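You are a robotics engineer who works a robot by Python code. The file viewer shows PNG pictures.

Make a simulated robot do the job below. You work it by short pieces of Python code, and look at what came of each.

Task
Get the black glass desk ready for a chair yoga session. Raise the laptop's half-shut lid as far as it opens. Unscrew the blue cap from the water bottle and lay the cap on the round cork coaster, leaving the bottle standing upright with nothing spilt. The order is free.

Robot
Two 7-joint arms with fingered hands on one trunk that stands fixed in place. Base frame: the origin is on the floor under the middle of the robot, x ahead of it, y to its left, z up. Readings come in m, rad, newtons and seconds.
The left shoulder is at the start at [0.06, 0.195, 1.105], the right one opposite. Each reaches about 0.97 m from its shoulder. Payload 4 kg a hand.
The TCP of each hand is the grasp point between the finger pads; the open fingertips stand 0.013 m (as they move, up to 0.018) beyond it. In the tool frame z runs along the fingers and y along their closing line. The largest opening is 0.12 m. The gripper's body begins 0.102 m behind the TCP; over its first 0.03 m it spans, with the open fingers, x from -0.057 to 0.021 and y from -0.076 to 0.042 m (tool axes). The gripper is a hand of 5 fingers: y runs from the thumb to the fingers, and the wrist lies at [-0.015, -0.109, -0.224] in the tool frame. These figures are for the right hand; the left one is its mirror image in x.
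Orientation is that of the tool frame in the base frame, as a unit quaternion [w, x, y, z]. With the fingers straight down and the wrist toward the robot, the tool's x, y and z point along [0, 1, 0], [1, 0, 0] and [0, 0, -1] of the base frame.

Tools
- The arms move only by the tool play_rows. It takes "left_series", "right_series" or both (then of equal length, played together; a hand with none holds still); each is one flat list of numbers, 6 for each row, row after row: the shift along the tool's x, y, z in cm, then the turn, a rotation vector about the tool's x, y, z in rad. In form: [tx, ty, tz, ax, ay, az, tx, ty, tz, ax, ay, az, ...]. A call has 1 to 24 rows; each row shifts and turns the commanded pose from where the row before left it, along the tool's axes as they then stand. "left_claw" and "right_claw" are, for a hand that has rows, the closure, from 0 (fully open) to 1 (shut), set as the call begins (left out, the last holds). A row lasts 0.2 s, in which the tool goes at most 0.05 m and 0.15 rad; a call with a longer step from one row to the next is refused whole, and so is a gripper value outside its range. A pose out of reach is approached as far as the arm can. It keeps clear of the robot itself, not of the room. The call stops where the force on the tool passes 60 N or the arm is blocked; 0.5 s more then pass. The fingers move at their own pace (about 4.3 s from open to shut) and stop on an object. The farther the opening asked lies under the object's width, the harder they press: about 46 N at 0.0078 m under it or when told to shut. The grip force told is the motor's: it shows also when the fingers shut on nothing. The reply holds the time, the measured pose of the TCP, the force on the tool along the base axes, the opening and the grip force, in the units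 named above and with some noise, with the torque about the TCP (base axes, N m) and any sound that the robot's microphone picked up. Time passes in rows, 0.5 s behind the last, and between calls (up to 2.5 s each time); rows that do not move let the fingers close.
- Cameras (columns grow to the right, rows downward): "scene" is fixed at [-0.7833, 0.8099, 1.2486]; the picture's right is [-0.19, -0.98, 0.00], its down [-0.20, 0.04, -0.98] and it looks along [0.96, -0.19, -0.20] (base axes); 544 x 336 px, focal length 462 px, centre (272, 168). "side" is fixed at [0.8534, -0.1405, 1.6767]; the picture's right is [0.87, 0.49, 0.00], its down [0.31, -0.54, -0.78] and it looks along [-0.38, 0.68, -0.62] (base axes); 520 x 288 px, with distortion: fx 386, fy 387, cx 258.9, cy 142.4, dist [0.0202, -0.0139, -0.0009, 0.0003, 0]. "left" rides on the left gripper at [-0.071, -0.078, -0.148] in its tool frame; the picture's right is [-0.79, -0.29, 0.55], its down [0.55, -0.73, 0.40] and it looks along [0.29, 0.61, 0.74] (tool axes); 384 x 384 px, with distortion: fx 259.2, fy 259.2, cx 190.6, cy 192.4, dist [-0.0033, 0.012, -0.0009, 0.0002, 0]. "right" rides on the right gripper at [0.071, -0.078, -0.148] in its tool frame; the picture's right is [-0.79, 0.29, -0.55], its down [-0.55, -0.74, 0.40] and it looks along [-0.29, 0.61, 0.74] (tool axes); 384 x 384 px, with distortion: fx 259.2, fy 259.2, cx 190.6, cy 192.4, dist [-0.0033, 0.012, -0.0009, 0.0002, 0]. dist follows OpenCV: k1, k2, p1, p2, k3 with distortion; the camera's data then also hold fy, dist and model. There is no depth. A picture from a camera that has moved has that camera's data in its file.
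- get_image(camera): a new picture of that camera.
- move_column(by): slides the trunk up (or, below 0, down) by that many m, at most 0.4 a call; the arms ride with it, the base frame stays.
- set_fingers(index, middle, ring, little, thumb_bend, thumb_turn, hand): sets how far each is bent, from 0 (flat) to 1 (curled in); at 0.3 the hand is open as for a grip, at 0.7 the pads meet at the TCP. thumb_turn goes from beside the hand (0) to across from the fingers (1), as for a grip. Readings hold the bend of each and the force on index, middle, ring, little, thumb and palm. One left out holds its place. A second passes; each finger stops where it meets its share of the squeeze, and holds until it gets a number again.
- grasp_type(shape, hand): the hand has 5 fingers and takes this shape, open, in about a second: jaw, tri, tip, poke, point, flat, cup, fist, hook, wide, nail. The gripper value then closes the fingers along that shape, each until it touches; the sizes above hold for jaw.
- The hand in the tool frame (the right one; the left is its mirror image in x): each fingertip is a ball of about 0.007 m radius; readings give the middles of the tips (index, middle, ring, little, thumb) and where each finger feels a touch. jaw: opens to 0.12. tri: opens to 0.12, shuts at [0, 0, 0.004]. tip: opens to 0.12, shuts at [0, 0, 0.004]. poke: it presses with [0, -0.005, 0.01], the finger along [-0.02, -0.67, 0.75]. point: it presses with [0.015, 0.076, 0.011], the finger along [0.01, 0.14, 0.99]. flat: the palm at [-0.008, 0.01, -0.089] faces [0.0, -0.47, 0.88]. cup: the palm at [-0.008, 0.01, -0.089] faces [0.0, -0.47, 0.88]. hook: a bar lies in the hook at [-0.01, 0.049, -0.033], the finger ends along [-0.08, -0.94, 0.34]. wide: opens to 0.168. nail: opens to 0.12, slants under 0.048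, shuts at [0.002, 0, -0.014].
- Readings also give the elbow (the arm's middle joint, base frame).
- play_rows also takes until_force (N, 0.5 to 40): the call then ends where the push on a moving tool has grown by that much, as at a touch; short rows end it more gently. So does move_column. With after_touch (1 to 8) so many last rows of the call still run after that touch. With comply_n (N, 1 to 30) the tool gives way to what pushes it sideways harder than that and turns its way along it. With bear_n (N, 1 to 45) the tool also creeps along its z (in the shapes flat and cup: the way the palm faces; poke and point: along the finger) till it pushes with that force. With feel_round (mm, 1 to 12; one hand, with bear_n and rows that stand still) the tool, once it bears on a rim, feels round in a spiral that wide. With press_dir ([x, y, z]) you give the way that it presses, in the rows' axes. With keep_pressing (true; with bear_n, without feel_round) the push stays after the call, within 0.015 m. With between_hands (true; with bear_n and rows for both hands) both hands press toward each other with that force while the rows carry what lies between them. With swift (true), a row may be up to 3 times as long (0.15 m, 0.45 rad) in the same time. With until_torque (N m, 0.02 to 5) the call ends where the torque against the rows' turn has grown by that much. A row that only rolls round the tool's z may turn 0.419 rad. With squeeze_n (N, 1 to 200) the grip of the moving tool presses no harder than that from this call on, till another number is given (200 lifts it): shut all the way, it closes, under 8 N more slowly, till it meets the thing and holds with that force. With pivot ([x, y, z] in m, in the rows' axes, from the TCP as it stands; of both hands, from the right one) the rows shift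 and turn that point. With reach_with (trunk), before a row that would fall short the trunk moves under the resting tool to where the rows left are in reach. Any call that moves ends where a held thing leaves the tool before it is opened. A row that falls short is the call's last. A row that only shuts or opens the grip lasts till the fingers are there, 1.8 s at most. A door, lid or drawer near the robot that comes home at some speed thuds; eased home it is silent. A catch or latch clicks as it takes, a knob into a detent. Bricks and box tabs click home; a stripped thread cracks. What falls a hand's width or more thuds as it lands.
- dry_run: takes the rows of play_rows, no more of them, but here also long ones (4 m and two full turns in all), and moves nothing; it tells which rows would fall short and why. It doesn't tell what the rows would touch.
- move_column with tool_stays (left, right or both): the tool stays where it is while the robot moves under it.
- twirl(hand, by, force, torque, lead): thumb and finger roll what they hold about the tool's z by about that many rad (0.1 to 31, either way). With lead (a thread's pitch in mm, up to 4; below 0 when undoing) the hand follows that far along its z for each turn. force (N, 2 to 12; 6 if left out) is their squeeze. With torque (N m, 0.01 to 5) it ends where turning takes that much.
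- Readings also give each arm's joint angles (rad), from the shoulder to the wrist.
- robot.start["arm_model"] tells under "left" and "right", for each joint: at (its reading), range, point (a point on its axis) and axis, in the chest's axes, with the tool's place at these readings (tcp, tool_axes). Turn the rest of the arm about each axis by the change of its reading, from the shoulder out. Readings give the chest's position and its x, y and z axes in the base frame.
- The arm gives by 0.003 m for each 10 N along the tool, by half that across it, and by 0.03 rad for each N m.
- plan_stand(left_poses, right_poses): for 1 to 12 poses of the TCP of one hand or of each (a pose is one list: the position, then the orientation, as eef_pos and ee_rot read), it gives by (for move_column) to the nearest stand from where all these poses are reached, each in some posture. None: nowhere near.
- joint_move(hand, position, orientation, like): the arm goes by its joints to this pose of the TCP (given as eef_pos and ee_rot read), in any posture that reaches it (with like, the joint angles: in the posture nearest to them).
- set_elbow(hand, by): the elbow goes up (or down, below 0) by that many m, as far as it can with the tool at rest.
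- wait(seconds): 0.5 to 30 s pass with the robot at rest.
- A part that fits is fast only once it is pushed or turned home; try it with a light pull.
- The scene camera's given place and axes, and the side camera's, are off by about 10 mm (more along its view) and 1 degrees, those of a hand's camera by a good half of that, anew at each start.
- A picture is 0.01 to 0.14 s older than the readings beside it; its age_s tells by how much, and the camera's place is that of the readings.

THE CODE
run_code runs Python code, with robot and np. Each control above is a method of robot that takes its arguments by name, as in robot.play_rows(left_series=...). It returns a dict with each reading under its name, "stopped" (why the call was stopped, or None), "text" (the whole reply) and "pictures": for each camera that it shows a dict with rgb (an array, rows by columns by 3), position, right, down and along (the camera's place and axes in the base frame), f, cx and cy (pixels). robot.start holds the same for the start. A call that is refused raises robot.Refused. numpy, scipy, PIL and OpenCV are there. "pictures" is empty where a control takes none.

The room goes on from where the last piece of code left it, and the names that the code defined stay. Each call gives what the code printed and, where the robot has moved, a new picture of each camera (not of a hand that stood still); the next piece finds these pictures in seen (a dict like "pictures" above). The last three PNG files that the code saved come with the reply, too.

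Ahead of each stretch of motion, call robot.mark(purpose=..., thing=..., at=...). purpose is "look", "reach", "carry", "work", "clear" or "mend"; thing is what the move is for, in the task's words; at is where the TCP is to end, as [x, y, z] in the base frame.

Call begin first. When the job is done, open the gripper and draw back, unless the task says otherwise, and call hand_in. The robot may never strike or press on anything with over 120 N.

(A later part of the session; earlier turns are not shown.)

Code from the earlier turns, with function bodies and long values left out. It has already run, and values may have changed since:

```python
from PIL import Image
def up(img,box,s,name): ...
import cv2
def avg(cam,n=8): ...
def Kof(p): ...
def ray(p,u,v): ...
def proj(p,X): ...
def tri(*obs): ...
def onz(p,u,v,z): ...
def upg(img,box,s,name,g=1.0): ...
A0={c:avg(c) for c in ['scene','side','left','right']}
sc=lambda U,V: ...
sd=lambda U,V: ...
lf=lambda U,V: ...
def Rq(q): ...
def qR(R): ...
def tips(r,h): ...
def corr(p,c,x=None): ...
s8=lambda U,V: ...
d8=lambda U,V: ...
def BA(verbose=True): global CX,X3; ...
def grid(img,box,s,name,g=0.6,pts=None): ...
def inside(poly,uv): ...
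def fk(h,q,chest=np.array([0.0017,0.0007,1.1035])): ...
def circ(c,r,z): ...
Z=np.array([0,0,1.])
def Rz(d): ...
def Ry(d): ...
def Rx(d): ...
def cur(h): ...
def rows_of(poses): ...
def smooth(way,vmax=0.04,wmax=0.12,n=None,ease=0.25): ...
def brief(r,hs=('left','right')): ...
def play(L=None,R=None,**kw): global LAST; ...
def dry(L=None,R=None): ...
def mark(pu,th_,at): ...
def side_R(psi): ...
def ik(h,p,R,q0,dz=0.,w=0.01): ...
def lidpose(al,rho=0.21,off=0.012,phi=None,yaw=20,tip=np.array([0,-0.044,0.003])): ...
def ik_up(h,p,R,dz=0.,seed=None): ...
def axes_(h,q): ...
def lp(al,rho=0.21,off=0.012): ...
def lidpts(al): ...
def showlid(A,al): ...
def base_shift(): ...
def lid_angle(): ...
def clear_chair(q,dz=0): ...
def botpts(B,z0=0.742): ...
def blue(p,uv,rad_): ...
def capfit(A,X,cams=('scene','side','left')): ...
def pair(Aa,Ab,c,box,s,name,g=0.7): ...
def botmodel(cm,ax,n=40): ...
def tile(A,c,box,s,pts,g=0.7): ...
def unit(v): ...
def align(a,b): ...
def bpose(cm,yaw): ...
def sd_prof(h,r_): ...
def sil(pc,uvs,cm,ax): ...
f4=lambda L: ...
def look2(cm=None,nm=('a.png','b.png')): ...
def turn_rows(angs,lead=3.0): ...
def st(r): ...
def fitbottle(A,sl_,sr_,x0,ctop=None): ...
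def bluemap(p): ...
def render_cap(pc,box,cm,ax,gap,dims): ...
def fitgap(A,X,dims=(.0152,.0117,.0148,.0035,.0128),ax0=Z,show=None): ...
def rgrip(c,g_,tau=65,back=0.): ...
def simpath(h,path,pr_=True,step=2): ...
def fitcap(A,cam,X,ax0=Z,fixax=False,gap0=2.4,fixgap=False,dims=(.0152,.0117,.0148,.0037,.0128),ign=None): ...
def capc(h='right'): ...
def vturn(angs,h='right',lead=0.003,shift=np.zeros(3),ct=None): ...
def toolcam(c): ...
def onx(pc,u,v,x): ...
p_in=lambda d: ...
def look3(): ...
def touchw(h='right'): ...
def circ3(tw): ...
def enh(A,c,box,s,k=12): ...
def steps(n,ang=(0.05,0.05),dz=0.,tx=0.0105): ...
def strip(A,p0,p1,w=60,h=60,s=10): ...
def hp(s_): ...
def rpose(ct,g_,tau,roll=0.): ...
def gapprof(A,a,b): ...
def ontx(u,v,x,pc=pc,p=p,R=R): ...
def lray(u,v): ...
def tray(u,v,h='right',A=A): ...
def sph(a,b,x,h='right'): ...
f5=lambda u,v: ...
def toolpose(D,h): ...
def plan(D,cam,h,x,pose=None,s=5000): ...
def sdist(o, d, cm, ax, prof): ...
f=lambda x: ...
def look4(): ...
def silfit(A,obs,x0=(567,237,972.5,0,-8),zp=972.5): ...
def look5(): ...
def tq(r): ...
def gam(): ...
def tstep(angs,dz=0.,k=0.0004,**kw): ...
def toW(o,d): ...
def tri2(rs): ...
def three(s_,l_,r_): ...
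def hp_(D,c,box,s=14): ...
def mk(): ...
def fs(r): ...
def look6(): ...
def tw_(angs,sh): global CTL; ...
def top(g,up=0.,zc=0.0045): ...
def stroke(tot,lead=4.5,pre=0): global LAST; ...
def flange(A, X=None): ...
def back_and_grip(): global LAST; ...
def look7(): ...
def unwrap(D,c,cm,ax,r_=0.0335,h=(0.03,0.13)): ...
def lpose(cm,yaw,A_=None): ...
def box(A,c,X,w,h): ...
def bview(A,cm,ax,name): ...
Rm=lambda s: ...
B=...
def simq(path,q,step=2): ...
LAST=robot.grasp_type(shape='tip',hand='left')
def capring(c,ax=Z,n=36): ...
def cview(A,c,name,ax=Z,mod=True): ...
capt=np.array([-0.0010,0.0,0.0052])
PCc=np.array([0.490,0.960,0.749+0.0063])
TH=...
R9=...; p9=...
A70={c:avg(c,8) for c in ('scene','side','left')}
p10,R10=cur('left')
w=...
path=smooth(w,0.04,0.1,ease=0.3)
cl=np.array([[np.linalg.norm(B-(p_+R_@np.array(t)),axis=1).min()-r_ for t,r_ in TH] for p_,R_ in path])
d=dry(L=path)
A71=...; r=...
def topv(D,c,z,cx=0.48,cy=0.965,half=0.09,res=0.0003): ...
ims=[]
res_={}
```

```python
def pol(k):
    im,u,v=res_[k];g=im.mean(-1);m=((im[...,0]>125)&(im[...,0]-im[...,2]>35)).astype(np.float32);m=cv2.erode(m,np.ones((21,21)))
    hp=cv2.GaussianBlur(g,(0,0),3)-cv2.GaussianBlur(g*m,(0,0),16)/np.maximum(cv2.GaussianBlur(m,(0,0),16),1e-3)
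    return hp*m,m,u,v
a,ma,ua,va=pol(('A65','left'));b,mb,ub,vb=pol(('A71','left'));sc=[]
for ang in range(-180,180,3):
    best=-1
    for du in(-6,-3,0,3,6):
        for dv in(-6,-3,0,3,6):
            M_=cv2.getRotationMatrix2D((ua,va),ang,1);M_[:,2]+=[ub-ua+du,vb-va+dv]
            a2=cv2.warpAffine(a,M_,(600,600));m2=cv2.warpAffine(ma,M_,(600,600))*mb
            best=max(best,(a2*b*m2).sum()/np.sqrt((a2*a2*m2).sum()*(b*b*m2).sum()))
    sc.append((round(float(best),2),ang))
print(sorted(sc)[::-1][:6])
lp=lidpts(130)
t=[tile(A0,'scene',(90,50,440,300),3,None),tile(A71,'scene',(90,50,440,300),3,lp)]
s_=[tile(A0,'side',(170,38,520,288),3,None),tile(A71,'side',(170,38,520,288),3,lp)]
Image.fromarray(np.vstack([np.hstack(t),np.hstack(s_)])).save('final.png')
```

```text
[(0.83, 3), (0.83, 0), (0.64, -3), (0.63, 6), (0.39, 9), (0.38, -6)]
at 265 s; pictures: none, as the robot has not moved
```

View /workdir/runs/start0/final.png

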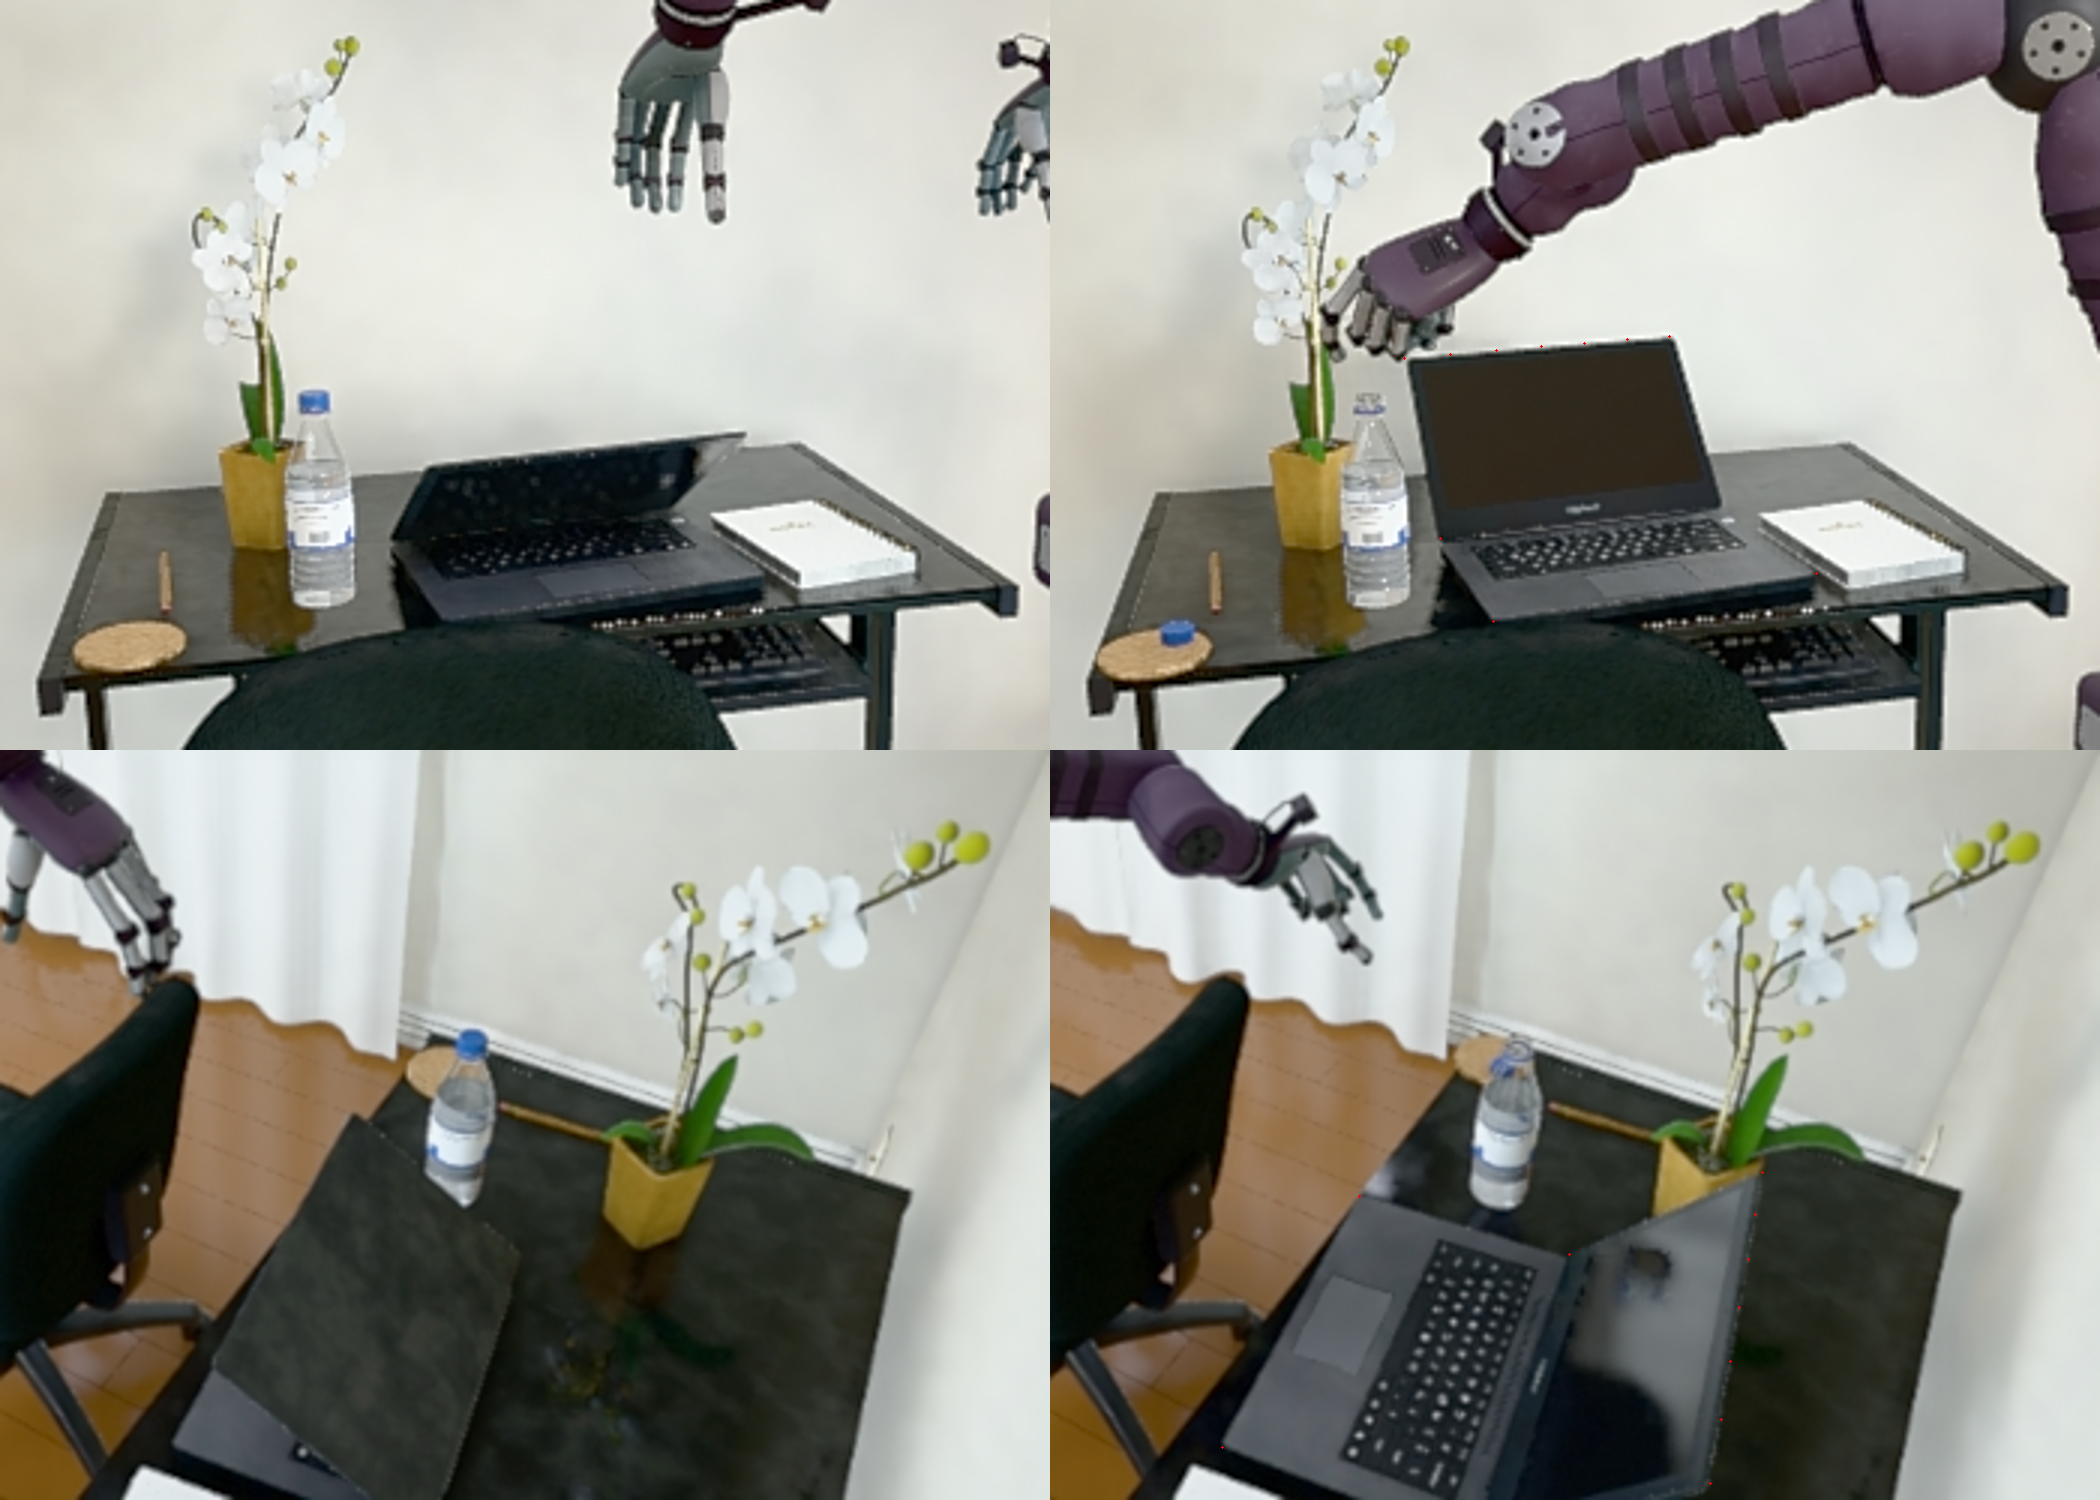

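Request:
hand_in()

```text
Handed in.
```

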